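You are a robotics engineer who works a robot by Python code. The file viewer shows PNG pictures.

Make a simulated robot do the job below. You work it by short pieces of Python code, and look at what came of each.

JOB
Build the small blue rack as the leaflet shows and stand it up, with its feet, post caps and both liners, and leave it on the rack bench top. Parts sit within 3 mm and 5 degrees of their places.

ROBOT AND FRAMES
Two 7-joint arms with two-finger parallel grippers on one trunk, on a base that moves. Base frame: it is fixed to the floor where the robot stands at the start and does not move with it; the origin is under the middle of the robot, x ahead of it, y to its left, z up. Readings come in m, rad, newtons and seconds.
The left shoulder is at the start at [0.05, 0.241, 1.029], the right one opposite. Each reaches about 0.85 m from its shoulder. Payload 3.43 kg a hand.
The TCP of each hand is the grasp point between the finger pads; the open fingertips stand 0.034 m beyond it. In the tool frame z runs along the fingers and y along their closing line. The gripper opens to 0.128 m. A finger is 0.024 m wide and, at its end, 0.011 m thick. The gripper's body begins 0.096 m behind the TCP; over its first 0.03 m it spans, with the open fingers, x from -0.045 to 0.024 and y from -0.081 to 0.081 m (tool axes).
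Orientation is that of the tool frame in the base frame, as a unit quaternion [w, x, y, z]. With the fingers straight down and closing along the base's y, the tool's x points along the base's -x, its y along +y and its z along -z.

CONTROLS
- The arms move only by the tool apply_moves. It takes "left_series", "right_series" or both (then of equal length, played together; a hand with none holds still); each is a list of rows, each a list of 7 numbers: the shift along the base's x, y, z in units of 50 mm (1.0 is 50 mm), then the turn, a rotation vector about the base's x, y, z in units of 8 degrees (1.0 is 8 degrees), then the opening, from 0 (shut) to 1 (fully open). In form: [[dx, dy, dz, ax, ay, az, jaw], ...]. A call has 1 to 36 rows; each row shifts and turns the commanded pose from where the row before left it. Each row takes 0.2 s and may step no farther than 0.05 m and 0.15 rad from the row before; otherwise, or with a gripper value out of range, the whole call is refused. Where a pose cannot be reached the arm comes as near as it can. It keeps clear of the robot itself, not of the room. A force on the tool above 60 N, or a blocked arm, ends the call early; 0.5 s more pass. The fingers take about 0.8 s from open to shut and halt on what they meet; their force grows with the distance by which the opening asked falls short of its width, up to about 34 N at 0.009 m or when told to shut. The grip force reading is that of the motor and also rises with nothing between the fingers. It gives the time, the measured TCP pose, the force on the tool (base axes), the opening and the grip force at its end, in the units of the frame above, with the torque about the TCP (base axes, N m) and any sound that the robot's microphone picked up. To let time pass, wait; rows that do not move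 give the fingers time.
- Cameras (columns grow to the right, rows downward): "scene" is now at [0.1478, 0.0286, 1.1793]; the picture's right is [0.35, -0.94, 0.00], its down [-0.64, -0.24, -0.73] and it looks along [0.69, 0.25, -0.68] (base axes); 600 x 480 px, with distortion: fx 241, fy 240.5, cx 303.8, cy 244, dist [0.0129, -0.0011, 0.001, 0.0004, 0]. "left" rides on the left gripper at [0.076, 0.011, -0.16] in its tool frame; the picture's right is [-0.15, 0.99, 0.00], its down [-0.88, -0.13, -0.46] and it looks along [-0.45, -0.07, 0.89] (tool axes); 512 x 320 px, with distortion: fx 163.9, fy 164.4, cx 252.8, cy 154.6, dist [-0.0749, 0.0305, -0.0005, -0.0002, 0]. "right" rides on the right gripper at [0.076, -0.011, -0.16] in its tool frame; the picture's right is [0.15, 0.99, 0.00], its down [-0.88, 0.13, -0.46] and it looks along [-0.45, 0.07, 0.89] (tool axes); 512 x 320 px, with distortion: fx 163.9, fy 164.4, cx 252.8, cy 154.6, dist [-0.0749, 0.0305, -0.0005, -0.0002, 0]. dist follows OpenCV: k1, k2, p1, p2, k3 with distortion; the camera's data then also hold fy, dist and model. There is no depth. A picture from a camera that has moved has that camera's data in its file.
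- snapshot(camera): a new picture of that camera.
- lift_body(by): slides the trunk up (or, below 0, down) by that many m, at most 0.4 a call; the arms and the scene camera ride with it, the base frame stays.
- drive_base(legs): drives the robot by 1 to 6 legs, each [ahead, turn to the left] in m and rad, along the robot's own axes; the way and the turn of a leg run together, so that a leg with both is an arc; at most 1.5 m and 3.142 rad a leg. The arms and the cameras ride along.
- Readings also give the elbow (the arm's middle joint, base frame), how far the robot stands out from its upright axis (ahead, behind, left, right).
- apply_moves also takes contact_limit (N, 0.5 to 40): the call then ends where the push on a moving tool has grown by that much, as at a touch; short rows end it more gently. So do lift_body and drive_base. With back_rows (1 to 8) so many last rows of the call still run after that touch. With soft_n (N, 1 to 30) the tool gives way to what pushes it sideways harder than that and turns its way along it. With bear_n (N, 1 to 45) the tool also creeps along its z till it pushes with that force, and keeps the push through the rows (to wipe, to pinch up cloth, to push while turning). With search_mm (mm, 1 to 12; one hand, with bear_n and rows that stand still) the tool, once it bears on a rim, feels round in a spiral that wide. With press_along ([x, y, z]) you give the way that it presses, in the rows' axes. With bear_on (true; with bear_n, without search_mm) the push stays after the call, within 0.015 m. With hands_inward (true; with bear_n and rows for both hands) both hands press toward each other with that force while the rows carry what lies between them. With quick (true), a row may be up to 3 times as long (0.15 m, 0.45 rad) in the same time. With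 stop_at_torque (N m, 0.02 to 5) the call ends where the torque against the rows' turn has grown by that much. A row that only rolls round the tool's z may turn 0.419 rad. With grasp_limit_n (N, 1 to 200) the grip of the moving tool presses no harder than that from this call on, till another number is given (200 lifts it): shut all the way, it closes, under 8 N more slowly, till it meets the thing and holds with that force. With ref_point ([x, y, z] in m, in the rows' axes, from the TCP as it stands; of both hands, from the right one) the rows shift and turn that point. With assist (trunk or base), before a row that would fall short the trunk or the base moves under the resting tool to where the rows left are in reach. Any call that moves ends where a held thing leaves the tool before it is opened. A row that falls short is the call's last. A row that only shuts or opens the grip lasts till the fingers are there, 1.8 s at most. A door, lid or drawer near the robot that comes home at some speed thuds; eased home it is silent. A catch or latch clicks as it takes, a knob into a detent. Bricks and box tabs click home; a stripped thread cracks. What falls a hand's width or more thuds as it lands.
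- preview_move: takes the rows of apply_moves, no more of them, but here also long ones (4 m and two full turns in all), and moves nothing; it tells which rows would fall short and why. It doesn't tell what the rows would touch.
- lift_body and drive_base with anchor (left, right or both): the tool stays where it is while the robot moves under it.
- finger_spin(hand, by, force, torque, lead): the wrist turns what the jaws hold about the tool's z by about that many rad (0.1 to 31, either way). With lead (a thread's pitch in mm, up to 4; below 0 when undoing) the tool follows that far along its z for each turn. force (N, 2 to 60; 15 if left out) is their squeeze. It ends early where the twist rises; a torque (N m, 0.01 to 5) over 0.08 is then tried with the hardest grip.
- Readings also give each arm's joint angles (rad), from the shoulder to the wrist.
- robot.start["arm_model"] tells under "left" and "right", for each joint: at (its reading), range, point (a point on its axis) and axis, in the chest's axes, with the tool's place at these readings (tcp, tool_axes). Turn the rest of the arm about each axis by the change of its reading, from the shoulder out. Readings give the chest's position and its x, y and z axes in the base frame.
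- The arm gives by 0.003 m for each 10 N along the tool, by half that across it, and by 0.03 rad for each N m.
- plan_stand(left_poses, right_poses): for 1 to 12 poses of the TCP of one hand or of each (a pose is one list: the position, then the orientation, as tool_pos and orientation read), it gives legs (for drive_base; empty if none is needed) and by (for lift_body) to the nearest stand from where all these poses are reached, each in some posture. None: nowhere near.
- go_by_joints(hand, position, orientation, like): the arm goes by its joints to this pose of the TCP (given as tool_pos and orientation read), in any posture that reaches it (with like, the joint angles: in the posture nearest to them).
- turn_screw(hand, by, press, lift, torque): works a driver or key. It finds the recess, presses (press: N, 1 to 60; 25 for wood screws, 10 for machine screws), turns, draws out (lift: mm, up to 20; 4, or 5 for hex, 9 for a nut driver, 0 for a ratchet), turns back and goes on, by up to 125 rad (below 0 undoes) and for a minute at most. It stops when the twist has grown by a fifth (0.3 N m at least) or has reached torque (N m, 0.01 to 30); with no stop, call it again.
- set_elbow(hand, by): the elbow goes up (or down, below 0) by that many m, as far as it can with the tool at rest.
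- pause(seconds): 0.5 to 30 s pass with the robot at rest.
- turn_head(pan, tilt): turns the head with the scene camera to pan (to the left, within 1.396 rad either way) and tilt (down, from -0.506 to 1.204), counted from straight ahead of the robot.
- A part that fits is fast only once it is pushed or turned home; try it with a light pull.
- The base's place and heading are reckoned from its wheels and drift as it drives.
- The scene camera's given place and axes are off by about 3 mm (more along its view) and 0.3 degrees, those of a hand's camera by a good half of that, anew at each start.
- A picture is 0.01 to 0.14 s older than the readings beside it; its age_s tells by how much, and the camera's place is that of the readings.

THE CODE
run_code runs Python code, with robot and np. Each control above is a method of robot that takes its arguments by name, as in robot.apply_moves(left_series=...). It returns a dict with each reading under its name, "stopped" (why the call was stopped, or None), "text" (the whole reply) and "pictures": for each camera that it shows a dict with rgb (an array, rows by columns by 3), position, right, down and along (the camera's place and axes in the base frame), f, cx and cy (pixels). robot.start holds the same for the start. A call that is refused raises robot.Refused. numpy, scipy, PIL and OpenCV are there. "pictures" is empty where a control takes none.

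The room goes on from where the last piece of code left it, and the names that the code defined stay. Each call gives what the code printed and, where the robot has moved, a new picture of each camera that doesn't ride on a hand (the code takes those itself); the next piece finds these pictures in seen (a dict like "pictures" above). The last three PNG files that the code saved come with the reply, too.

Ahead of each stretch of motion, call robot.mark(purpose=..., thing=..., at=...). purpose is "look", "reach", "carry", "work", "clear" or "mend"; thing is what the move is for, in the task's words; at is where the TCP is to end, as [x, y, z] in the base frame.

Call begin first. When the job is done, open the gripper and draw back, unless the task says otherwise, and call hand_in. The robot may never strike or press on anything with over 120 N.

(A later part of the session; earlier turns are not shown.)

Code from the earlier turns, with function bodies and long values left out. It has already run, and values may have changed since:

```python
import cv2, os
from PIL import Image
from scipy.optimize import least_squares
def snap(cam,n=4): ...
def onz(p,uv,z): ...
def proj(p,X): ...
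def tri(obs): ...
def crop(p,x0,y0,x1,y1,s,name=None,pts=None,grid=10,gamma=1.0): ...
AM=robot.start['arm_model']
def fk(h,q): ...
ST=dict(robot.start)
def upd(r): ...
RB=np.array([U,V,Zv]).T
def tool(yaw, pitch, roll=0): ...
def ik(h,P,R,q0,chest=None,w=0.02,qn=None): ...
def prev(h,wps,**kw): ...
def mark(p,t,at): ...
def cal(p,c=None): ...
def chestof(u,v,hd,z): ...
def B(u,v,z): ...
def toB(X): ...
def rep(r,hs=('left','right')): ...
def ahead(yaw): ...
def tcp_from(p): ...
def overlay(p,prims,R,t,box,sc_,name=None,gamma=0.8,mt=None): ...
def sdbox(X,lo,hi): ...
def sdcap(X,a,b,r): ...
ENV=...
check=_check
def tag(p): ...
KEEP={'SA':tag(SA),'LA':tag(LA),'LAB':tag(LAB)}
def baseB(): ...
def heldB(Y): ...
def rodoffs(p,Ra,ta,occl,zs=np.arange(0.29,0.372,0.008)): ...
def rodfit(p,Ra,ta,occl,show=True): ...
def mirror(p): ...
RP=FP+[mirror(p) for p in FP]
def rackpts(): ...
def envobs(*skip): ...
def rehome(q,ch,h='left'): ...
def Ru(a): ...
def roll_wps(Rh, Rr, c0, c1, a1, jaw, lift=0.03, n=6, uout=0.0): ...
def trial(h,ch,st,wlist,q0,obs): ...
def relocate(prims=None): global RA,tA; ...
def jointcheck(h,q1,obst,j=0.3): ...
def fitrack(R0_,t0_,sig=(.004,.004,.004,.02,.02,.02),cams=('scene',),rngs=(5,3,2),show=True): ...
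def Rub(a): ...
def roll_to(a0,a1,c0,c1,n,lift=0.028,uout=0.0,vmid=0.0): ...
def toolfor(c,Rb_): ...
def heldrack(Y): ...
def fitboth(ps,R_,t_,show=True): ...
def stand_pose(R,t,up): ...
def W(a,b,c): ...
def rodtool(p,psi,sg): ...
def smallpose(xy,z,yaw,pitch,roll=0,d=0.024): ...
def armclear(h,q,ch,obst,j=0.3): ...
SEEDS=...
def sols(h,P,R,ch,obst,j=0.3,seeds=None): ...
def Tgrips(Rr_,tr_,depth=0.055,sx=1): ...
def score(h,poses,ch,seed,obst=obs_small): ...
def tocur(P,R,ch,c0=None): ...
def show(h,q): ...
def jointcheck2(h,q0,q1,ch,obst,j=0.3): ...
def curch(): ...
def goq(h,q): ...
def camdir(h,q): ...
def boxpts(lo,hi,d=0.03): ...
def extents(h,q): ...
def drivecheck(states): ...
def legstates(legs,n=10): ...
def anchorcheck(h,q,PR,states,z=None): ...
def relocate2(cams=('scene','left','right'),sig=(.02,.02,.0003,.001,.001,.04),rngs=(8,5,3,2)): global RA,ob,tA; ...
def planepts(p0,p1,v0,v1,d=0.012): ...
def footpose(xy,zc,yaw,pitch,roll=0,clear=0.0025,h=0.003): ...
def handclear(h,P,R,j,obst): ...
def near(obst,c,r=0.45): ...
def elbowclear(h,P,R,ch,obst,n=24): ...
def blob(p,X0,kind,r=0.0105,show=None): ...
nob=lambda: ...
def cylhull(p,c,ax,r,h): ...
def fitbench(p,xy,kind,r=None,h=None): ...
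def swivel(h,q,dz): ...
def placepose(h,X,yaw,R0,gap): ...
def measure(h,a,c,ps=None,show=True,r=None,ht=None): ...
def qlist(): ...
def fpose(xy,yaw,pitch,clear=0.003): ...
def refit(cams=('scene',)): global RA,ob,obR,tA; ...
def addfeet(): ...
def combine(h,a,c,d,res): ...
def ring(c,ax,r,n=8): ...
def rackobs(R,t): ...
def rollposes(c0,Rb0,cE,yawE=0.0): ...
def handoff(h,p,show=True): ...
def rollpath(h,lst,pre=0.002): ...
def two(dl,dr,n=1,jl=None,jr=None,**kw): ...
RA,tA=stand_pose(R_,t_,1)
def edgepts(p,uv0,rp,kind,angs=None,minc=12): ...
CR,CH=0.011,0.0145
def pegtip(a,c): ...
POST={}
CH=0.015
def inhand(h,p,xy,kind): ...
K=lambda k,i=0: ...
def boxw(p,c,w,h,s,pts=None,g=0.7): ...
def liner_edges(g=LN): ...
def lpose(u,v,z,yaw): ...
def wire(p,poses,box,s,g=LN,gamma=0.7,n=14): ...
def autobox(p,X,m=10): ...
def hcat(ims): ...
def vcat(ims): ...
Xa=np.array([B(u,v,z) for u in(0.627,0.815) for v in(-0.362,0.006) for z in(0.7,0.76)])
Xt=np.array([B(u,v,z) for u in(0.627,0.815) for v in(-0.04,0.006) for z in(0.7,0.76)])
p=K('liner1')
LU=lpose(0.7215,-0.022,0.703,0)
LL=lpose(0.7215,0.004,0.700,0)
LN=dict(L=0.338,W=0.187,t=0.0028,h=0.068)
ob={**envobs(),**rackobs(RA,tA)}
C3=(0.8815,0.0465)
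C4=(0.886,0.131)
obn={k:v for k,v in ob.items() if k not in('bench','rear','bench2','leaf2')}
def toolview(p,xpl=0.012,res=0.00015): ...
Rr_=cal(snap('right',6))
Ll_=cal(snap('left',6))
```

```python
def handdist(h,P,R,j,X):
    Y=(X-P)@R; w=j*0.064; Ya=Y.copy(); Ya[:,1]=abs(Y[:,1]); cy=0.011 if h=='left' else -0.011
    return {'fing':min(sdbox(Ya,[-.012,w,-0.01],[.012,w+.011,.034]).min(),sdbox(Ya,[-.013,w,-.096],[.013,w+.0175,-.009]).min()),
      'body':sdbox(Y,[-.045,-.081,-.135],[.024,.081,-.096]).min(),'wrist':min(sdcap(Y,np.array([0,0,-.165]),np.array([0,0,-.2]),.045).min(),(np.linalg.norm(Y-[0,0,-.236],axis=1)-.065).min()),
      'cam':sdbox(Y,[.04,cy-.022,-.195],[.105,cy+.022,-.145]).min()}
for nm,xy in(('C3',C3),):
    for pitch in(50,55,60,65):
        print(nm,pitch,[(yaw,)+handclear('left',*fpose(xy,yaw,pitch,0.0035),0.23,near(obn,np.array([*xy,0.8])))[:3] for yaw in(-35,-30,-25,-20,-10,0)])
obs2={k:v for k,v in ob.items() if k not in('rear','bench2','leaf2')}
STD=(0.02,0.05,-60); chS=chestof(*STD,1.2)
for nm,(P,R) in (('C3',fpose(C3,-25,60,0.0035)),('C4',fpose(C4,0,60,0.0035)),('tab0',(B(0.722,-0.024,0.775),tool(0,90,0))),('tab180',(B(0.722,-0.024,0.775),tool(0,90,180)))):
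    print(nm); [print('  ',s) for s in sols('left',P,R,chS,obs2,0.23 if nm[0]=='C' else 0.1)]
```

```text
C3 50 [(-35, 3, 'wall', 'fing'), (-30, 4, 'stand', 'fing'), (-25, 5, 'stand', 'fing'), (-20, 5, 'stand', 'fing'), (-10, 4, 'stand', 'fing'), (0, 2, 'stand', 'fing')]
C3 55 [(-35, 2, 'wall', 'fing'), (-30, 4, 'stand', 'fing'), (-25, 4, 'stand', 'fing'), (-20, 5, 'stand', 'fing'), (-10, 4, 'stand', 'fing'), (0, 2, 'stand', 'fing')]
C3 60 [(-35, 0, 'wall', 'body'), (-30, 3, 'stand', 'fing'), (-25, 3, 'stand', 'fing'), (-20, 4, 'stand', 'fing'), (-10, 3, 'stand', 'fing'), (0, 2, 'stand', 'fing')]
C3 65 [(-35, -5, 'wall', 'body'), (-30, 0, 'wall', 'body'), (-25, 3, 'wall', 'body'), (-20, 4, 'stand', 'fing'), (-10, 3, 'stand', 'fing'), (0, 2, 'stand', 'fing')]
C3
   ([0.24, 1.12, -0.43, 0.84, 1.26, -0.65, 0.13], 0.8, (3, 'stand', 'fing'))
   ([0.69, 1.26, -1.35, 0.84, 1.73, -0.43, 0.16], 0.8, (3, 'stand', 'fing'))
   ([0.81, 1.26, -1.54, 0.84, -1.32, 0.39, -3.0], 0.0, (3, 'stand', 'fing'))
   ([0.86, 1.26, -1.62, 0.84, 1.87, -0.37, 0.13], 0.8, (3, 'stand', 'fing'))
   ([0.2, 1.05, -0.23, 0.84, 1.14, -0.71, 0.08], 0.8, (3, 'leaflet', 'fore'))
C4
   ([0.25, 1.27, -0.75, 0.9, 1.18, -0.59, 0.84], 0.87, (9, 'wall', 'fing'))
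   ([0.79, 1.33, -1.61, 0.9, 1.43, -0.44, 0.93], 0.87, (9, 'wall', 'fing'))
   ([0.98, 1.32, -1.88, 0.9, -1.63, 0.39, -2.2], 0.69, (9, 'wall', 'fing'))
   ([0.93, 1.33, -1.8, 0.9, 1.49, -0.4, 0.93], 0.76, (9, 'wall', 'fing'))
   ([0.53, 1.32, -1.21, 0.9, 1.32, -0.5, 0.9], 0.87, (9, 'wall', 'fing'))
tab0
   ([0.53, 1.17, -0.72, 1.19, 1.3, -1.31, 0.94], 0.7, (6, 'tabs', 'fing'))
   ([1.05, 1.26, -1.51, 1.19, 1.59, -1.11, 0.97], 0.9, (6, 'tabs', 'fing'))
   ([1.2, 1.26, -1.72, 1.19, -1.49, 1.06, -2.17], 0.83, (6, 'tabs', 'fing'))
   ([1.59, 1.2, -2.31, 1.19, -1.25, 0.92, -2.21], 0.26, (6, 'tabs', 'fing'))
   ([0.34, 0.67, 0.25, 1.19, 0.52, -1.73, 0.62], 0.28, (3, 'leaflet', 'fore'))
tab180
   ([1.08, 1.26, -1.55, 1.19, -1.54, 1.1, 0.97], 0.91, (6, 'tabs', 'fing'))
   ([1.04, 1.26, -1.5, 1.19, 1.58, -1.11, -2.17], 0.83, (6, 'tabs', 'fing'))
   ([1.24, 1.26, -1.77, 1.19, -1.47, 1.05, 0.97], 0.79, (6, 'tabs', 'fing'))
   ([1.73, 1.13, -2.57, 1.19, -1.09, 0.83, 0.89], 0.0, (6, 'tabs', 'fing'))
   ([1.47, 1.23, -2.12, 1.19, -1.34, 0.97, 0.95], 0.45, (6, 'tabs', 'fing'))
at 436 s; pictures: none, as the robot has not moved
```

```python
def jtrace(h,q0,q1,ch,obst,j=0.3,n=21):
    q0=np.array(q0); q1=np.array(q1); T=[]; best=(999,)
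    for s_ in np.linspace(0,1,n):
        q=q0+(q1-q0)*s_; P,R=rehome(q,ch,h); T.append(toB(P)); best=min(best,armclear(h,q,ch,obst,j)+(round(s_,2),))
    T=np.array(T); dev=sdcap(T,T[0],T[-1],0).max(); return best,round(dev,3),round(T[:,2].min()-min(T[0,2],T[-1,2]),3),np.round(T[::4],2).tolist()
q0=ST['left_joint angles']
for q1 in ([2.485,0.398,-1.791,1.192,2.321,-2.0,0.873],[2.3,0.5,-1.8,1.3,2.2,-1.9,0.7],[2.4,0.5,-1.7,1.5,2.3,-1.9,0.3],[0,.36,-.42,2.34,.5,-1.8,-.45]):
    show('left',q1)
    for du in(0,-0.08,-0.15):
        u,v,hd=baseB(); print('  ',du,jtrace('left',q0,q1,chestof(u+du,v+du*0.26,hd,1.2137),ob))
```

```text
left [2.485, 0.398, -1.791, 1.192, 2.321, -2.0, 0.873] tcp [0.42 0.15 0.13] tip r 0.44 elb [0.23 0.34 0.23] wr [0.41 0.15 0.37] z [ 0.01 -0.01 -1.  ] x [-1.   -0.   -0.01]
   0 ((39, 'rackframes', 'fing', np.float64(0.85)), np.float64(0.357), np.float64(0.0), [[0.4, 0.03, 1.0], [0.61, 0.08, 1.1], [0.71, 0.13, 1.2], [0.72, 0.09, 1.24], [0.62, -0.02, 1.28], [0.43, -0.11, 1.35]])
   -0.08 ((28, 'rackframes', 'fing', np.float64(0.8)), np.float64(0.357), np.float64(0.0), [[0.32, 0.01, 1.0], [0.53, 0.06, 1.1], [0.63, 0.11, 1.2], [0.64, 0.07, 1.24], [0.54, -0.04, 1.28], [0.35, -0.13, 1.35]])
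   -0.15 ((16, 'rackframes', 'cam', np.float64(0.45)), np.float64(0.357), np.float64(0.0), [[0.25, -0.01, 1.0], [0.46, 0.04, 1.1], [0.56, 0.09, 1.2], [0.57, 0.05, 1.24], [0.47, -0.06, 1.28], [0.28, -0.15, 1.35]])
left [2.3, 0.5, -1.8, 1.3, 2.2, -1.9, 0.7] tcp [0.46 0.18 0.05] tip r 0.49 elb [0.26 0.37 0.18] wr [0.47 0.18 0.28] z [-0.05 -0.01 -1.  ] x [-0.99  0.13  0.05]
   0 ((-6, 'rackframes', 'fing', np.float64(0.9)), np.float64(0.319), np.float64(0.0), [[0.4, 0.03, 1.0], [0.6, 0.08, 1.08], [0.7, 0.12, 1.14], [0.71, 0.1, 1.17], [0.62, 0.01, 1.2], [0.46, -0.08, 1.26]])
   -0.08 ((-13, 'rackframes', 'fing', np.float64(0.85)), np.float64(0.319), np.float64(0.0), [[0.32, 0.01, 1.0], [0.52, 0.06, 1.08], [0.62, 0.1, 1.14], [0.63, 0.08, 1.17], [0.54, -0.01, 1.2], [0.38, -0.1, 1.26]])
   -0.15 ((-10, 'rackframes', 'fing', np.float64(0.8)), np.float64(0.319), np.float64(0.0), [[0.25, -0.01, 1.0], [0.45, 0.04, 1.08], [0.55, 0.08, 1.14], [0.56, 0.06, 1.17], [0.47, -0.03, 1.2], [0.31, -0.12, 1.26]])
left [2.4, 0.5, -1.7, 1.5, 2.3, -1.9, 0.3] tcp [0.39 0.14 0.08] tip r 0.41 elb [0.24 0.37 0.21] wr [0.39 0.13 0.31] z [-0.02  0.01 -1.  ] x [-0.72  0.7   0.02]
   0 ((-8, 'rackframes', 'fing', np.float64(0.85)), np.float64(0.337), np.float64(0.0), [[0.4, 0.03, 1.0], [0.6, 0.06, 1.1], [0.7, 0.08, 1.19], [0.7, 0.02, 1.22], [0.59, -0.08, 1.24], [0.4, -0.13, 1.29]])
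   -0.08 ((-4, 'rackframes', 'fing', np.float64(0.8)), np.float64(0.337), np.float64(0.0), [[0.32, 0.01, 1.0], [0.52, 0.04, 1.1], [0.62, 0.06, 1.19], [0.62, 0.0, 1.22], [0.51, -0.1, 1.24], [0.32, -0.15, 1.29]])
   -0.15 ((-8, 'rackframes', 'fing', np.float64(0.65)), np.float64(0.337), np.float64(0.0), [[0.25, -0.01, 1.0], [0.45, 0.02, 1.1], [0.55, 0.04, 1.19], [0.55, -0.01, 1.22], [0.44, -0.12, 1.24], [0.25, -0.17, 1.29]])
left [0, 0.36, -0.42, 2.34, 0.5, -1.8, -0.45] tcp [ 0.33  0.12 -0.36] tip r 0.35 elb [ 0.07  0.34 -0.29] wr [ 0.28  0.19 -0.14] z [ 0.2  -0.29 -0.93] x [-0.36  0.86 -0.35]
   0 ((-60, 'rackframes', 'wrist', np.float64(0.55)), np.float64(0.203), np.float64(0.0), [[0.4, 0.03, 1.0], [0.5, -0.08, 0.95], [0.55, -0.16, 0.92], [0.54, -0.2, 0.9], [0.48, -0.2, 0.87], [0.35, -0.17, 0.85]])
   -0.08 ((-25, 'rackframes', 'body', np.float64(0.35)), np.float64(0.203), np.float64(0.0), [[0.32, 0.01, 1.0], [0.42, -0.1, 0.95], [0.47, -0.18, 0.92], [0.46, -0.22, 0.9], [0.4, -0.22, 0.87], [0.27, -0.19, 0.85]])
   -0.15 ((-12, 'rackframes', 'body', np.float64(0.4)), np.float64(0.203), np.float64(0.0), [[0.25, -0.01, 1.0], [0.35, -0.11, 0.95], [0.4, -0.2, 0.92], [0.39, -0.24, 0.9], [0.33, -0.24, 0.87], [0.2, -0.2, 0.85]])
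at 436 s; pictures: none, as the robot has not moved
```

```python
def fpose2(xy,yaw,pitch,clear=0.0035):
    h=np.interp(pitch,[50,60,70,80,90],[0.001,0.003,0.005,0.007,0.008]); R=tool(yaw,pitch,180)
    return B(xy[0],xy[1],0.7+clear)-h*(RB@ahead(yaw))-R@np.array([-0.012,0,0.034]),R
SP=[np.array(x) for x in ([1.2,1.2,-1.7,1.2,-1.2,1.0,0.9],[2.3,0.9,-1.6,1.8,-0.7,1.8,0.9],[2.6,0.5,-1.6,1.5,-0.7,1.9,0.5],[1.8,1.2,-1.6,1.8,-0.7,1.8,-1.0],[2.3,0.9,-1.6,1.8,-0.7,1.8,2.4])]
def S_(nm,P,R,j=0.23,ch=None,seeds=SP,h='left',obst=None):
    print(nm); [print('  ',s,np.round(toB(fk(h,np.array(s[0]))[2][3]@(ch or chS)[1].T+(ch or chS)[0]),2)) for s in sols(h,P,R,ch or chS,obst or obs2,j,seeds)]
S_('C3',*fpose2(C3,-18,55),seeds=SP[:1]); S_('C4',*fpose2(C4,0,55),seeds=SP[:1])
P,R=fpose2(C3,0,55); o=R.T@(B(*C3,0.7)-P); print(o)
for nm in('LR','LF'):
    for yaw in(-30,-60,-90,-120):
        R=tool(yaw,55,180); S_('%s %d'%(nm,yaw),pegtip(*POST[nm])+[0,0,0.007]-R@o,R,seeds=SP[1:3])
for yaw in (0,60,120,180):
    S_('hand %d'%yaw,B(0.46,-0.25,1.33),tool(yaw,90,180),seeds=SP[2:4])
```

```text
C3
   ([0.97, 1.28, -1.83, 0.97, -1.83, 0.26, 0.88], 0.74, (4, 'stand', 'fing')) [0.55 0.2  1.14]
C4
   ([0.9, 1.35, -1.8, 1.0, -2.06, 0.36, 1.35], 0.76, (8, 'wall', 'fing')) [0.54 0.22 1.14]
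[-0.0124 -0.      0.038 ]
LR -30
   ([2.67, 1.26, -1.74, 2.11, -1.44, 2.01, 1.25], 0.0, (10, 'rackframes', 'fing')) [0.53 0.22 1.3 ]
   ([2.67, 1.26, -1.74, 2.11, -1.44, 2.01, 1.25], 0.0, (10, 'rackframes', 'fing')) [0.53 0.22 1.3 ]
LR -60
   ([2.48, 1.45, -1.47, 2.06, -1.35, 1.9, 0.64], 0.11, (10, 'rackframes', 'fing')) [0.53 0.25 1.25]
   ([2.62, 1.45, -1.62, 2.06, -1.34, 1.88, 0.64], 0.12, (10, 'rackframes', 'fing')) [0.53 0.25 1.25]
LR -90
   ([2.43, 1.51, -1.47, 1.86, -1.15, 1.84, 0.02], 0.17, (10, 'rackframes', 'fing')) [0.53 0.26 1.23]
   ([2.57, 1.51, -1.63, 1.86, -1.14, 1.83, 0.02], 0.18, (10, 'rackframes', 'fing')) [0.53 0.26 1.23]
LR -120
   ([2.33, 1.44, -1.49, 1.59, -0.95, 1.91, -0.56], 0.09, (10, 'rackframes', 'fing')) [0.54 0.24 1.24]
   ([2.48, 1.44, -1.66, 1.59, -0.94, 1.9, -0.57], 0.11, (10, 'rackframes', 'fing')) [0.54 0.25 1.25]
LF -30
   ([2.78, 0.88, -1.6, 2.27, -0.98, 1.95, 1.84], 0.06, (10, 'rackframes', 'fing')) [0.49 0.17 1.4 ]
   ([2.97, 0.87, -1.8, 2.27, -0.95, 1.85, 1.77], 0.0, (10, 'rackframes', 'fing')) [0.47 0.2  1.41]
LF -60
   ([2.66, 1.15, -1.39, 2.32, -0.99, 1.87, 1.28], 0.14, (10, 'rackframes', 'fing')) [0.52 0.21 1.33]
   ([2.81, 1.16, -1.56, 2.32, -0.97, 1.81, 1.24], 0.15, (10, 'rackframes', 'fing')) [0.52 0.23 1.33]
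LF -90
   ([2.53, 1.37, -1.33, 2.25, -0.91, 1.75, 0.61], 0.26, (10, 'rackframes', 'fing')) [0.53 0.24 1.27]
   ([2.69, 1.38, -1.5, 2.25, -0.89, 1.73, 0.59], 0.26, (10, 'rackframes', 'fing')) [0.53 0.25 1.27]
LF -120
   ([2.42, 1.43, -1.38, 2.1, -0.76, 1.72, -0.03], 0.29, (10, 'rackframes', 'fing')) [0.54 0.25 1.25]
   ([2.58, 1.44, -1.55, 2.1, -0.75, 1.7, -0.05], 0.3, (10, 'rackframes', 'fing')) [0.53 0.25 1.25]
hand 0
   ([2.49, 0.38, -2.08, 0.92, -0.84, 2.01, 1.53], 0.0, (103, 'rackframes', 'upper')) [0.43 0.02 1.43]
   ([2.5, 0.37, -2.11, 0.92, -0.81, 1.99, 1.52], 0.01, (105, 'rackframes', 'upper')) [0.43 0.02 1.43]
hand 60
   ([2.57, 0.33, -2.3, 0.92, -0.68, 1.94, 2.5], 0.07, (112, 'rackframes', 'upper')) [0.41 0.02 1.44]
hand 120
   ([2.49, 0.38, -2.07, 0.92, -0.84, 2.01, -2.66], 0.0, (103, 'rackframes', 'upper')) [0.43 0.02 1.43]
   ([2.49, 0.38, -2.07, 0.92, -0.84, 2.01, -2.66], 0.0, (103, 'rackframes', 'upper')) [0.43 0.02 1.43]
hand 180
   ([2.49, 0.38, -2.07, 0.92, -0.84, 2.01, -1.61], 0.0, (103, 'rackframes', 'upper')) [0.43 0.02 1.43]
   ([2.49, 0.38, -2.07, 0.92, -0.84, 2.01, -1.61], 0.0, (103, 'rackframes', 'upper')) [0.43 0.02 1.43]
at 436 s; pictures: none, as the robot has not moved
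```

```python
def solvelegs(target,hmid=-100,r1=0.075):
    u0,v0,h0=baseB()
    def f(x):
        a1=np.radians(x[1]-h0); L=[(-abs(a1)*r1,a1),(x[0],0)]; s=legstates(L,40)[-1]; return [s[0]-target[0],s[1]-target[1]]
    x=least_squares(f,[-0.3,hmid]).x; a1=np.radians(x[1]-h0); return [(-abs(a1)*r1,a1),(x[0],0),(0,np.radians(target[2]-x[1]))]
STD=(0.02,0.04,-60); LG_=solvelegs(STD); print(np.round(LG_,3)); DS=legstates(LG_,7); print(np.round(DS[::3],3).tolist())
chS=chestof(*STD,1.2137); obr={k:ob[k] for k in('rackrods','rackframes','leaflet')}
P3,R3=fpose2(C3,-18,55); qC3=ik('left',P3+[0,0,0.10]-0.05*R3[:,2],R3,SP[0],chS,w=0.01)[0]; print(np.round(qC3,2))
q0=np.array(ST['left_joint angles']); ch0=curch(); rng=np.random.default_rng(0); rgL=np.array(AM['left']['range'])
def sc_(q):
    a=jtrace('left',q0,q,ch0,obr,n=11); b=min(armclear('left',q,chestof(u,v,hd,1.2137),obr)[0] for u,v,hd in DS); c=jtrace('left',q,qC3,chS,obr,n=11)
    return min(a[0][0]+10,b,c[0][0]+10)-300*max(0,a[1]-0.15)-300*max(0,c[1]-0.15),a,b,c
best=(sc_(np.array([2.6,0.4,-1.9,1.4,-0.7,1.95,0.9])),np.array([2.6,0.4,-1.9,1.4,-0.7,1.95,0.9]))
import time; t0=time.time()
while time.time()-t0<40:
    q=np.clip(best[1]+rng.normal(size=7)*[.12,.08,.15,.15,.2,.08,0.15],rgL[:,0]+0.08,rgL[:,1]-0.08); s=sc_(q)
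    if s[0]>best[0][0]: best=(s,q)
print(np.round(best[1],2)); [print(x) for x in best[0]]; show('left',np.round(best[1],2))
print(min((armclear('right',ST['right_joint angles'],chestof(u,v,hd,1.2137),ob,0.28),round(hd)) for u,v,hd in DS))
```

```text
[[-0.148 -1.976]
 [-0.321  0.   ]
 [ 0.     0.676]]
[[0.043, -0.364, -1.676], [-0.012, -0.337, -50.202], [-0.029, -0.277, -98.729], [-0.008, -0.141, -98.729], [0.013, -0.005, -98.729], [0.02, 0.04, -87.664], [0.02, 0.04, -71.065]]
[ 1.19  1.66 -1.7   1.46 -1.99  0.59  0.87]
[ 2.56  0.11 -2.48  0.13 -1.04  1.93  0.6 ]
46.699999999999996
((53, 'rackframes', 'fing', np.float64(0.1)), np.float64(0.13), np.float64(0.0), [[0.4, 0.03, 1.0], [0.51, 0.06, 1.05], [0.55, 0.13, 1.32]])
53
((43, 'rackframes', 'fore', np.float64(0.5)), np.float64(0.171), np.float64(-0.008), [[0.59, -0.23, 1.51], [0.82, -0.21, 1.12], [0.85, -0.03, 0.88]])
left [ 2.56  0.11 -2.48  0.13 -1.04  1.93  0.6 ] tcp [0.52 0.36 0.3 ] tip r 0.65 elb [0.23 0.26 0.25] wr [0.41 0.28 0.49] z [ 0.45  0.33 -0.83] x [0.53 0.65 0.54]
((82, 'rackframes', 'fing'), -2)
at 436 s; pictures: none, as the robot has not moved
```

```python
qC3=ik('left',P3+[0,0,0.16]-0.10*R3[:,2],R3,SP[0],chS,w=0.01)[0]; print(np.round(qC3,2),toB(rehome(qC3,chS)[0]))
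lo=rgL[:,0]+0.1; hi=rgL[:,1]-0.1; lo[3]=0.9
def sc_(q):
    a=jtrace('left',q0,q,ch0,obr,n=13); b=min(armclear('left',q,chestof(u,v,hd,1.2137),obr)[0] for u,v,hd in DS); c=jtrace('left',q,qC3,chS,obr,n=13)
    return min(a[0][0]+5,b,c[0][0]+5)-300*max(0,a[1]-0.15)-300*max(0,c[1]-0.15)-3*np.linalg.norm(q-q0)-3*np.linalg.norm(q-qC3),a,b,c
res=[]
for st in ([2.6,0.4,-1.9,1.0,-0.7,1.8,0.9],[2.4,0.3,-2.3,1.0,-1.0,1.5,1.2]):
    best=(sc_(np.array(st)),np.array(st)); t0=time.time()
    while time.time()-t0<35:
        q=np.clip(best[1]+rng.normal(size=7)*np.array([.12,.08,.15,.15,.2,.1,0.2])*rng.choice([0.4,1]),lo,hi); s=sc_(q)
        if s[0]>best[0][0]: best=(s,q)
    print(np.round(best[1],2)); [print(x) for x in best[0]]; show('left',np.round(best[1],2)); res.append(best[1])
```

```text
[ 1.27  1.85 -1.48  1.69 -1.93  0.87  0.76] [0.8159 0.0678 0.9801]
[ 2.6   0.35 -2.22  0.9  -1.22  1.67  0.31]
19.55948590945498
((36, 'rackframes', 'fing', np.float64(0.17)), np.float64(0.075), np.float64(0.0), [[0.4, 0.03, 1.0], [0.46, -0.0, 1.04], [0.54, 0.04, 1.16], [0.54, 0.08, 1.41]])
41
((51, 'rackframes', 'fore', np.float64(0.5)), np.float64(0.165), np.float64(-0.01), [[0.57, -0.3, 1.41], [0.7, -0.28, 1.18], [0.78, -0.14, 1.01], [0.82, 0.07, 0.98]])
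left [ 2.6   0.35 -2.22  0.9  -1.22  1.67  0.31] tcp [0.57 0.31 0.2 ] tip r 0.67 elb [0.21 0.33 0.25] wr [0.46 0.24 0.39] z [ 0.47  0.32 -0.83] x [ 0.88 -0.06  0.48]
[ 2.54  0.34 -2.02  0.9  -1.47  1.53  1.65]
21.523669648403544
((35, 'rackframes', 'fing', np.float64(0.25)), np.float64(0.09), np.float64(0.0), [[0.4, 0.03, 1.0], [0.48, 0.0, 1.04], [0.57, 0.04, 1.17], [0.59, 0.06, 1.45]])
40
((52, 'rackframes', 'fore', np.float64(0.5)), np.float64(0.162), np.float64(-0.003), [[0.57, -0.35, 1.45], [0.71, -0.32, 1.22], [0.79, -0.16, 1.03], [0.82, 0.07, 0.98]])
left [ 2.54  0.34 -2.02  0.9  -1.47  1.53  1.65] tcp [0.61 0.28 0.24] tip r 0.70 elb [0.23 0.33 0.24] wr [0.45 0.21 0.4 ] z [ 0.68  0.31 -0.67] x [0.1  0.86 0.5 ]
at 436 s; pictures: none, as the robot has not moved
```

```python
qT=np.array([2.6,0.35,-2.2,0.95,-1.22,1.67,0.6])
a=jtrace('left',q0,qT,ch0,ob,n=31); b=min((armclear('left',qT,chestof(u,v,hd,1.2137),ob),round(hd)) for u,v,hd in legstates(LG_,14)); c=jtrace('left',qT,qC3,chS,ob,n=31)
print(a[:3],b,c[:3])
if a[0][0]>=30 and b[0][0]>=35:
    mark('reach','third post cap',fpose2(C3,-18,55)[0])
    goq('left',qT); print(ST['stands out'])
```

```text
((31, 'rackframes', 'fing', np.float64(0.23)), np.float64(0.072), np.float64(0.0)) ((40, 'rackframes', 'upper'), -88) ((48, 'rackframes', 'fore', np.float64(0.5)), np.float64(0.164), np.float64(-0.01))
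left B [0.542  0.0669 1.4035] F [0.2 0.3 0.1] T [ 0.   -0.03  0.  ] w 0.0357 g 0.1 elb [0.2  0.02 1.46] q [ 2.57  0.37 -2.13  0.95 -1.27  1.7   0.61]
t 439.9 chest z 1.2142 ['stops so far: 1']
[0.599, 0.28, 0.41, 0.567]
at 440 s; pictures: scene
```

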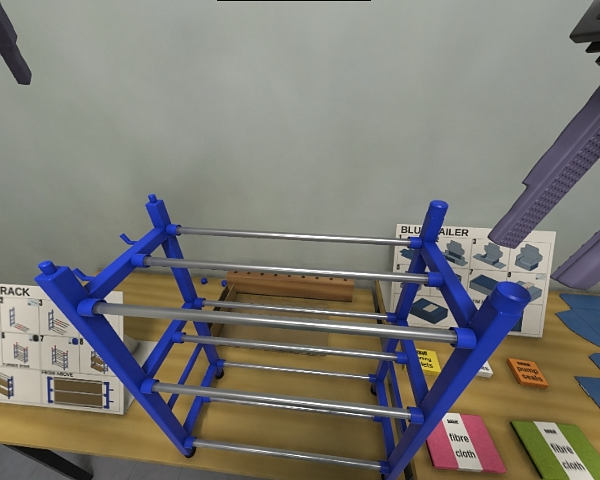

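```python
refit(); KEEP['up1']=[tag(cal(snap('left',5)))]
LG_=solvelegs(STD); print(np.round(LG_,3)); drivecheck(legstates(LG_,14))
mark('reach','third post cap',fpose2(C3,-18,55)[0])
upd(robot.turn_head(pan=0.85,tilt=0.68))
r=upd(robot.drive_base(legs=[[float(a),float(b)] for a,b in LG_[:2]])); rep(r); print(baseB(),ST['stands out'])
crop(K('up1'),0,0,512,320,2.5,'a.png',grid=50)
```

```text
fit n [748] rms 0.74 [ 0.   0.1 -0.8 -0.3  1.6  0.4] sd [0.1 0.1 0.1 0.4 0.4 0.5]
[ 0.4626 -0.4974  0.991 ] [ 0.4614 -0.065   0.991 ]
[[-0.148 -1.976]
 [-0.321  0.   ]
 [ 0.     0.676]]
left ((39, 'rackframes', 'upper'), [0.02, 0.04, -90.43])
right ((42, 'rackframes', 'fing'), [0.05, -0.36, 6.41])
left B [ 0.2419 -0.5459  1.4029] F [1.3 0.1 0. ] T [-0.03 -0.01 -0.03] w 0.0357 g 0.0 elb [ 0.32 -0.2   1.46] q [ 2.57  0.37 -2.13  0.95 -1.27  1.7   0.61]
right B [-0.2309 -0.2057  1.2962] F [-0.6 -0.3 -0.8] T [-0.04  0.01  0.02] w 0.0355 g 0.1 elb [-0.51 -0.08  1.34] q [ 2.36  1.05 -1.4   1.92 -0.62  1.86  2.7 ]
t 448.7 chest z 1.2133 ['stops so far: 1', 'cut short: leg 1']
(np.float64(0.0016), np.float64(0.0425), np.float64(-95.62)) [0.598, 0.28, 0.41, 0.567]
at 449 s; pictures: scene, a.png
```

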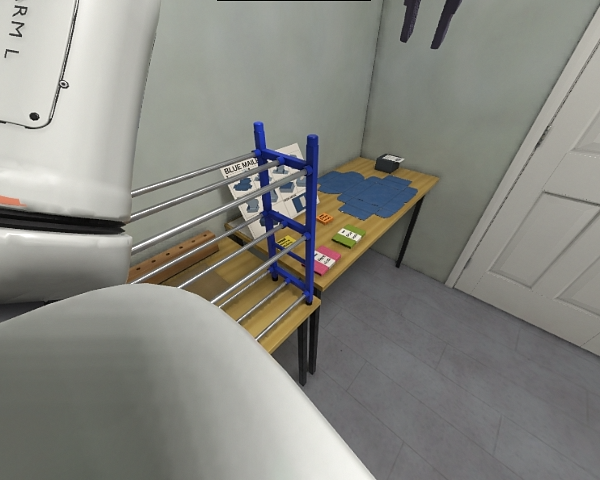

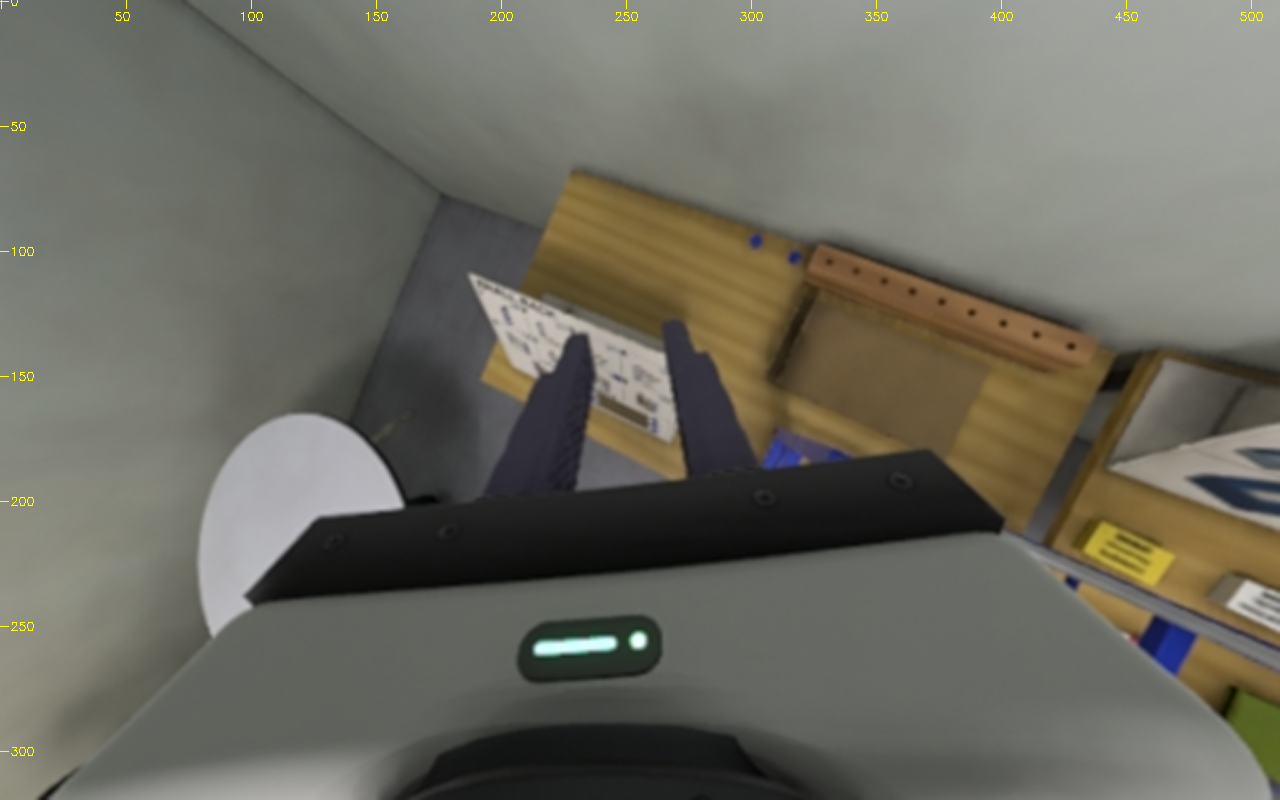

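```python
print(r['stopped']); print(r['text'][-700:])
ps=relocate2(('scene',))
overlay(ps[0],RP,RA,tA,(100,100,360,360),4,'a.png')
Image.fromarray(hcat([crop(cal(snap(c,3)),0,0,512,320,1.5,grid=0) for c in('left','right')])).save('b.png')
```

```text
None
 1.702, 0.607]
left_elbow: [0.3767, -0.1106, 1.456]
right_tool_pos: [-0.1458, -0.2693, 1.2962]
right_orientation: [0.173, -0.147, 0.974, 0.026]
right_ft_force: [-0.5, -0.5, -0.8]
right_ft_torque: [-0.04, 0.0, 0.02]
right_gripper_width: 0.0355
right_finger_force: 0.1
right_joint angles: [2.36, 1.054, -1.398, 1.916, -0.616, 1.864, 2.702]
right_elbow: [-0.4536, -0.2291, 1.3406]
trunk travel left (down, up): [-0.385, 0.016]
robot x, y, heading: [0.0051, 0.0355, -1.376]
stands out: [0.598, 0.28, 0.41, 0.567]
chest position: [0.0039, 0.0355, 1.2133]
chest axes: [[0.1998, -0.9798, 0.0005], [0.9798, 0.1998, 0.0], [-0.0001, 0.0004, 1.0]]
head pan, tilt: [0.848, 0.681]
stops so far: 1
cut short: leg 1
fit n [421] rms 1.05 [-1.5 22.5 -0.3 -0.7  0.3 33.7] sd [0.5 0.5 0.4 1.  0.9 2.5]
drift [ 6.5 22.5  0. ] deg 1.93
base (np.float64(0.0135), np.float64(0.0353), np.float64(-97.56))
at 449 s; pictures: a.png, b.png
```

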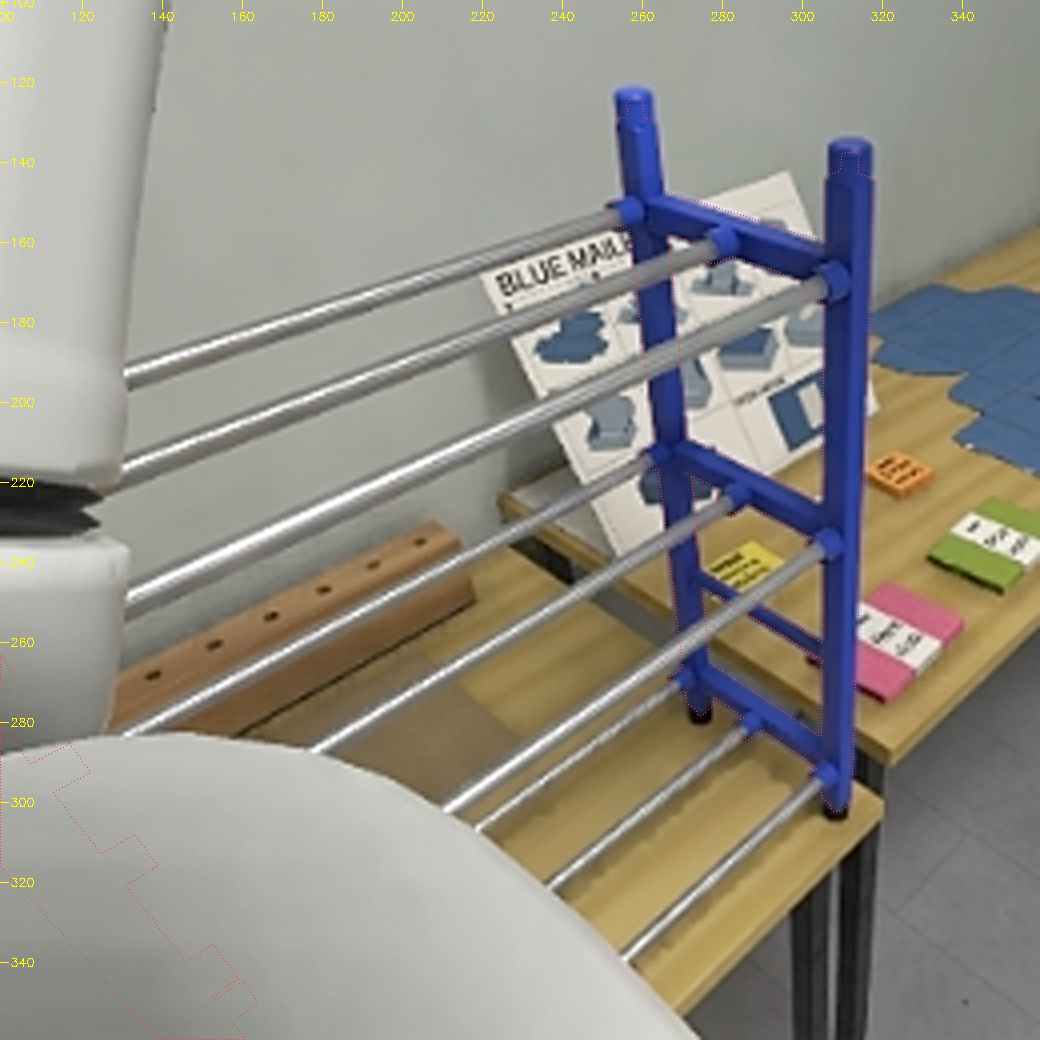

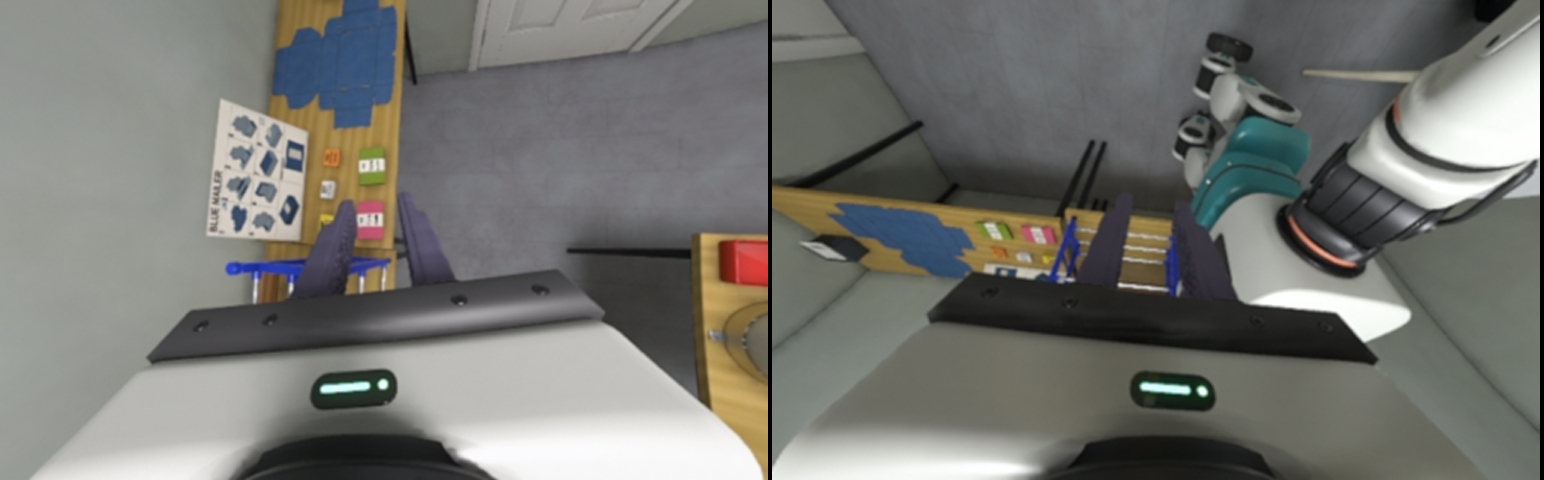

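```python
ps=relocate2(('scene','left','right'),sig=(.005,.005,.0003,.001,.001,.02),rngs=(4,3,2))
KEEP['body']=[tag(ps[2])]
a=np.radians(-60-baseB()[2]); L_=[(0.0,a)]; print(L_); drivecheck(legstates(L_,14))
cl=min(armclear('left',ST['left_joint angles'],chestof(u,v,hd,1.2133),ob)[0] for u,v,hd in legstates(L_,14))
if cl>30:
    r=upd(robot.drive_base(legs=[[0.0,float(a)]])); rep(r); print(baseB())
    ps=relocate2(('scene','left','right'),sig=(.01,.01,.0003,.001,.001,.03),rngs=(6,4,3,2))
    Image.fromarray(hcat([overlay(p,RP,RA,tA,(0,0,512,320),1.5) for p in ps[1:]])).save('b.png')
```

```text
fit n [430, 179, 291] rms 0.86 [-1.3  0.8 -0.4 -4.5 -1.   2.3] sd [0.3 0.2 0.3 0.8 1.  1.6]
drift [-0.8  0.8  0. ] deg 0.13
base (np.float64(0.0155), np.float64(0.0356), np.float64(-97.69))
[(0.0, np.float64(0.6578145950766627))]
left ((41, 'rackframes', 'upper'), [0.02, 0.04, -86.92])
right ((214, 'rear', 'upper'), [0.02, 0.04, -78.85])
left B [ 0.5528 -0.306   1.4049] F [ 0.   0.6 -1. ] T [-0.   -0.03  0.01] w 0.0357 g 0.0 elb [0.41 0.02 1.46] q [ 2.57  0.37 -2.13  0.95 -1.28  1.7   0.61]
right B [-0.0308 -0.3007  1.2971] F [-0.1 -0.1 -0.5] T [ 0.01 -0.   -0.03] w 0.0355 g 0.0 elb [-0.34 -0.36  1.34] q [ 2.36  1.05 -1.4   1.92 -0.62  1.86  2.7 ]
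t 451.2 chest z 1.2133 ['stops so far: 1']
(np.float64(0.019), np.float64(0.034), np.float64(-59.76))
fit n [652, 334, 289] rms 0.79 [ -6.2 -10.2  -0.8   0.3   0.6 -14.1] sd [0.2 0.1 0.1 0.3 0.5 0.6]
drift [ -9.1 -10.3   0. ] deg -0.81
base (np.float64(0.0207), np.float64(0.0381), np.float64(-58.95))
at 451 s; pictures: scene, b.png
```

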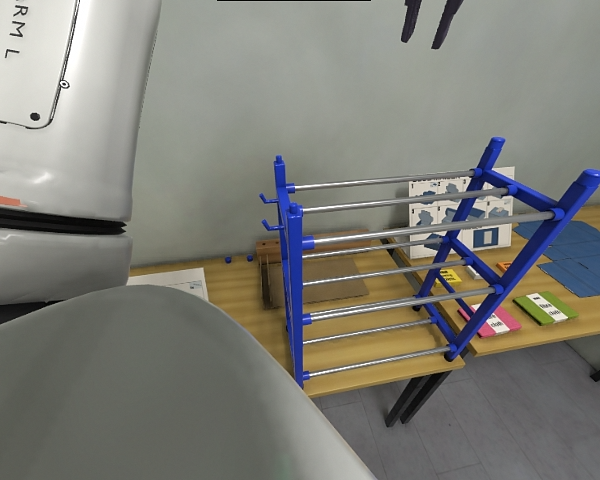

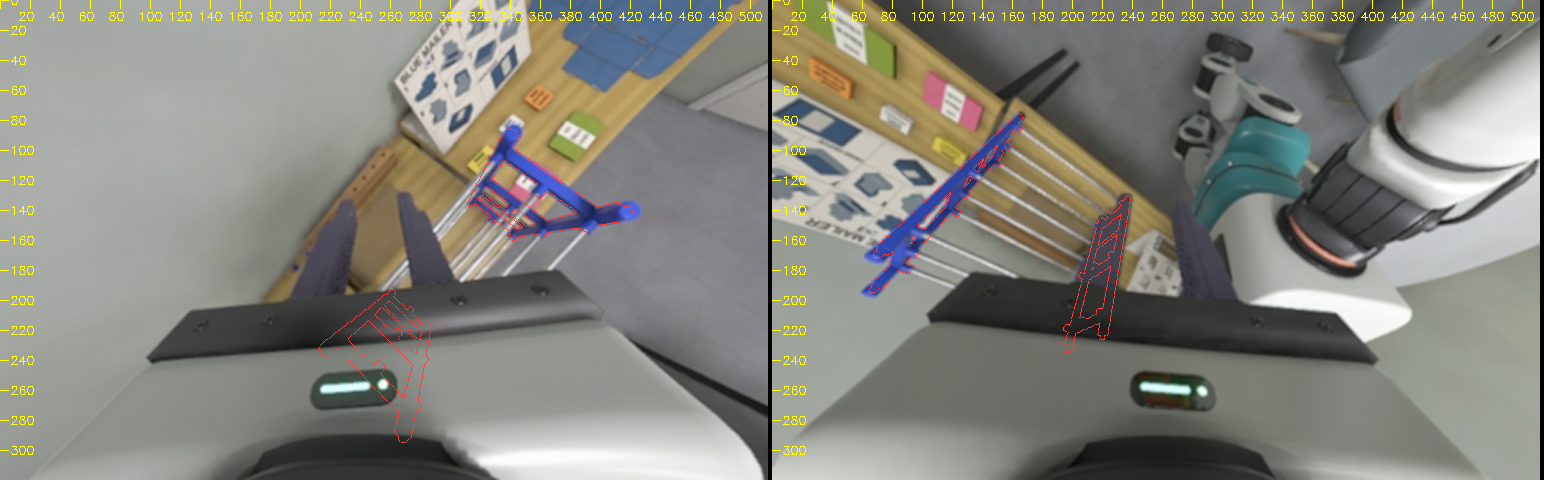

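```python
S=cal(snap('scene',6)); KEEP['LS']=[tag(S)]
for xy in (C3,C4): x,n,e=fitbench(S,xy,'c',CR,CH); print(np.round(x[:2],4),n,round(e,2))
crop(S,200,220,400,330,6,'a.png')
chS=curch(); obs2={k:v for k,v in ob.items() if k not in('rear','bench2','leaf2')}
P4,R4_=fpose2(C4,0,55); P3,R3_=fpose2(C3,-18,55)
obs3={k:v for k,v in obs2.items() if k!='bench'}
wp=[(B(0.66,-0.05,1.32),tool(-25,55,180),0.26),(B(0.80,0.10,1.0),tool(-5,55,180),0.26),(P4+RB@np.array([-0.012,0,0.03]),R4_,0.26)]
print(check('left',wp,obs3)); print(np.round(qlist()[::3],2)); print(np.round([x[2][3] for x in check.o[::3]],2)); prev('left',wp)
```

```text
[0.8821 0.0451] 48 0.09
[0.8879 0.1302] 48 0.05
rows 25 err 0.0494 q [ 2.82  2.38 -2.51  1.33 -2.58  0.91  0.48] dq 0.14 {'leaflet': ('fore', -28, 24), 'wall': ('fing', 20, 24), 'rackframes': ('body', 59, 11)}
(-28, np.float64(0.04936117811220449))
[[ 2.6   0.42 -2.14  1.03 -1.28  1.69  0.65]
 [ 2.78  0.76 -2.21  1.42 -1.36  1.68  0.81]
 [ 2.91  1.12 -2.2   1.66 -1.54  1.8   0.86]
 [ 2.96  1.46 -2.23  1.84 -1.78  1.88  0.84]
 [ 2.93  1.78 -2.27  1.92 -2.09  1.86  0.75]
 [ 2.83  2.03 -2.27  1.87 -2.33  1.7   0.65]
 [ 2.78  2.16 -2.37  1.71 -2.47  1.44  0.62]
 [ 2.82  2.27 -2.51  1.48 -2.56  1.14  0.58]
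 [ 2.82  2.38 -2.51  1.33 -2.58  0.91  0.48]]
[[0.43 0.04 1.46]
 [0.47 0.14 1.43]
 [0.51 0.22 1.36]
 [0.52 0.26 1.26]
 [0.51 0.28 1.16]
 [0.48 0.29 1.09]
 [0.45 0.29 1.06]
 [0.43 0.28 1.03]
 [0.41 0.28 1.  ]]
25 every row is in reach
at 451 s; pictures: scene, a.png
```

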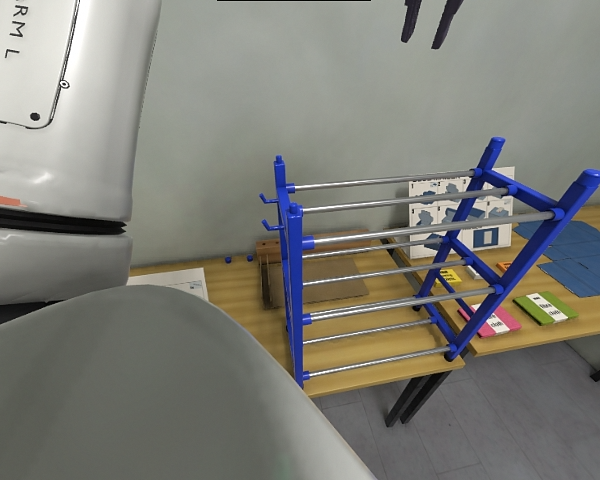

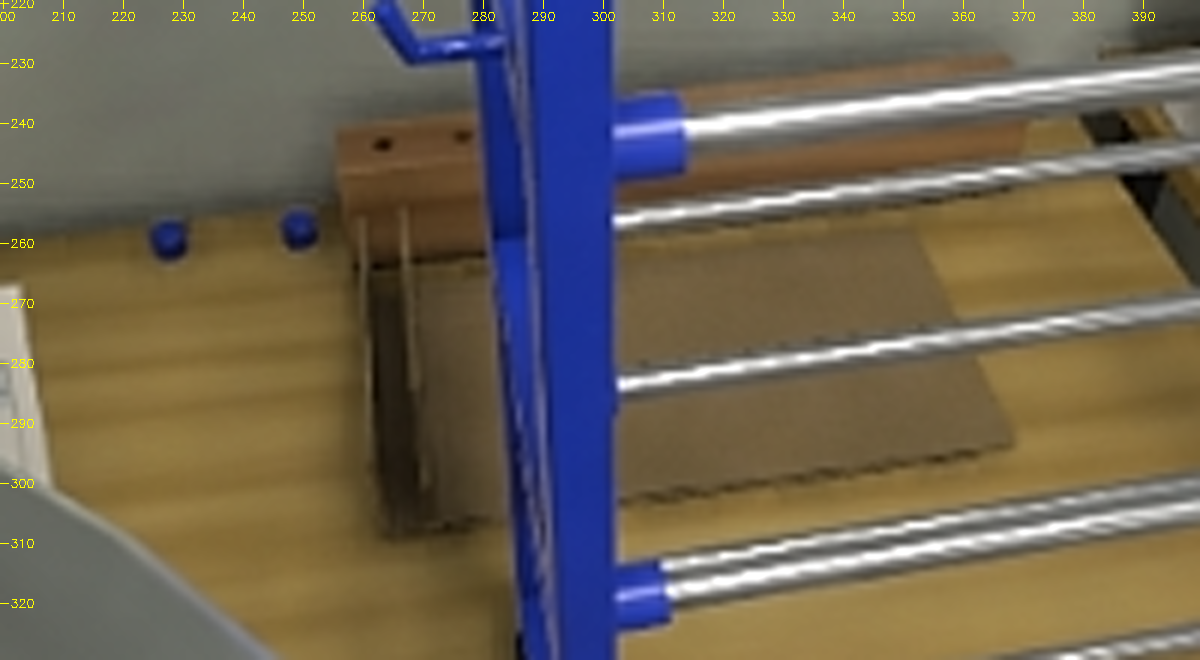

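```python
C3=(0.8818,0.046); C4=(0.887,0.1305)
P4,R4_=fpose2(C4,0,55); P3,R3_=fpose2(C3,-18,55)
qnow=lambda h:np.array(ST[h+'_joint angles'])
def elb(q,h='left',ch=None): ch=ch or curch(); return np.round(toB(ch[1]@fk(h,np.array(q))[2][3]+ch[0]),2)
H4=P4+RB@np.array([-0.012,0,0.03])
for d,pit in (((-0.05,0,0.10),55),((-0.08,-0.01,0.12),60),((-0.10,-0.02,0.15),60),((-0.10,-0.02,0.15),70),((-0.13,-0.03,0.2),70)):
    Pi=P4+RB@np.array(d); Ri=tool(-5,pit,180)
    for sd in([0.9,1.4,-1.6,1.4,-1.8,0.7,1.0],[1.4,1.4,-1.9,1.4,-1.8,0.7,1.0]):
        q=ik('left',Pi,Ri,np.array(sd),chS,w=0.01)[0]
        print(d,pit,np.round(q,2),elb(q),jtrace('left',qnow('left'),q,chS,obs3,n=21)[:3])
        check('left',[(H4,R4_,0.26),(P4,R4_,0.26)],obs3,q0=q,start=(Pi,Ri))
```

```text
(-0.05, 0, 0.1) 55 [ 0.93  1.68 -1.63  1.48 -2.21  0.52  1.32] [0.51 0.29 1.22] ((17, 'rackframes', 'fore', np.float64(0.45)), np.float64(0.2), np.float64(-0.004))
rows 5 err 0.0002 q [ 0.82  1.29 -1.74  0.9  -1.97  0.32  1.24] dq 0.16 {'leaflet': ('fore', 42, 4), 'wall': ('fing', 7, 4), 'stand': ('body', 53, 4), 'tabs': ('body', 53, 4)}
(-0.05, 0, 0.1) 55 [ 1.35  1.69 -2.    1.48 -2.22  0.56  1.26] [0.5  0.3  1.21] ((37, 'wall', 'fing', np.float64(0.75)), np.float64(0.176), np.float64(0.0))
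rows 5 err 0.0001 q [ 1.11  1.26 -2.21  0.9  -1.9   0.23  1.37] dq 0.16 {'leaflet': ('fore', 49, 4), 'wall': ('fing', 7, 4), 'stand': ('body', 53, 4), 'tabs': ('body', 53, 4)}
(-0.08, -0.01, 0.12) 60 [ 0.95  1.75 -1.57  1.59 -2.07  0.65  1.19] [0.5  0.3  1.23] ((19, 'rackframes', 'fore', np.float64(0.45)), np.float64(0.193), np.float64(-0.007))
rows 6 err 0.0002 q [ 0.81  1.3  -1.72  0.9  -1.98  0.33  1.24] dq 0.16 {'leaflet': ('fore', 42, 5), 'wall': ('fing', 7, 5), 'stand': ('body', 53, 5), 'tabs': ('body', 53, 5)}
(-0.08, -0.01, 0.12) 60 [ 1.37  1.76 -1.9   1.59 -2.09  0.72  1.13] [0.49 0.31 1.21] ((43, 'rackframes', 'fore', np.float64(0.5)), np.float64(0.165), np.float64(0.0))
rows 6 err 0.0001 q [ 1.1   1.26 -2.18  0.9  -1.9   0.24  1.36] dq 0.16 {'leaflet': ('fore', 49, 5), 'wall': ('fing', 7, 5), 'stand': ('body', 53, 5), 'tabs': ('body', 53, 5)}
(-0.1, -0.02, 0.15) 60 [ 0.98  1.81 -1.52  1.73 -2.08  0.75  1.22] [0.49 0.32 1.25] ((20, 'rackframes', 'fore', np.float64(0.45)), np.float64(0.185), np.float64(-0.01))
rows 7 err 0.0001 q [ 0.81  1.3  -1.73  0.9  -1.97  0.33  1.24] dq 0.17 {'leaflet': ('fore', 42, 6), 'wall': ('fing', 7, 6), 'stand': ('body', 53, 6), 'tabs': ('body', 53, 6)}
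(-0.1, -0.02, 0.15) 60 [ 1.39  1.83 -1.83  1.73 -2.12  0.85  1.14] [0.48 0.33 1.22] ((43, 'rackframes', 'fore', np.float64(0.5)), np.float64(0.156), np.float64(0.0))
rows 7 err 0.0001 q [ 1.1   1.26 -2.18  0.9  -1.91  0.24  1.36] dq 0.17 {'leaflet': ('fore', 49, 6), 'wall': ('fing', 7, 6), 'stand': ('body', 53, 6), 'tabs': ('body', 53, 6)}
(-0.1, -0.02, 0.15) 70 [ 0.99  1.76 -1.45  1.58 -1.76  0.89  0.91] [0.5  0.31 1.24] ((28, 'rackframes', 'fore', np.float64(0.45)), np.float64(0.181), np.float64(-0.007))
rows 7 err 0.0002 q [ 0.79  1.3  -1.68  0.9  -1.98  0.33  1.23] dq 0.14 {'leaflet': ('fore', 41, 6), 'wall': ('fing', 7, 6), 'stand': ('body', 53, 6), 'tabs': ('body', 53, 6)}
(-0.1, -0.02, 0.15) 70 [ 1.42  1.76 -1.78  1.58 -1.83  0.97  0.89] [0.49 0.31 1.22] ((52, 'rackframes', 'fore', np.float64(0.5)), np.float64(0.148), np.float64(0.0))
rows 7 err 0.0001 q [ 1.07  1.27 -2.14  0.9  -1.91  0.25  1.34] dq 0.14 {'leaflet': ('fore', 48, 6), 'wall': ('fing', 7, 6), 'stand': ('body', 53, 6), 'tabs': ('body', 53, 6)}
(-0.13, -0.03, 0.2) 70 [ 1.02  1.86 -1.34  1.76 -1.78  1.03  0.97] [0.48 0.32 1.25] ((32, 'rackframes', 'fore', np.float64(0.45)), np.float64(0.174), np.float64(-0.012))
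rows 8 err 0.0002 q [ 0.78  1.3  -1.68  0.9  -1.98  0.33  1.23] dq 0.16 {'leaflet': ('fore', 41, 7), 'wall': ('fing', 7, 7), 'stand': ('body', 53, 7), 'tabs': ('body', 53, 7)}
(-0.13, -0.03, 0.2) 70 [ 1.44  1.85 -1.64  1.76 -1.86  1.15  0.94] [0.48 0.33 1.22] ((55, 'rackframes', 'fore', np.float64(0.5)), np.float64(0.139), np.float64(0.0))
rows 8 err 0.0001 q [ 1.07  1.27 -2.13  0.9  -1.91  0.25  1.34] dq 0.16 {'leaflet': ('fore', 48, 7), 'wall': ('fing', 7, 7), 'stand': ('body', 53, 7), 'tabs': ('body', 53, 7)}
at 451 s; pictures: none, as the robot has not moved
```

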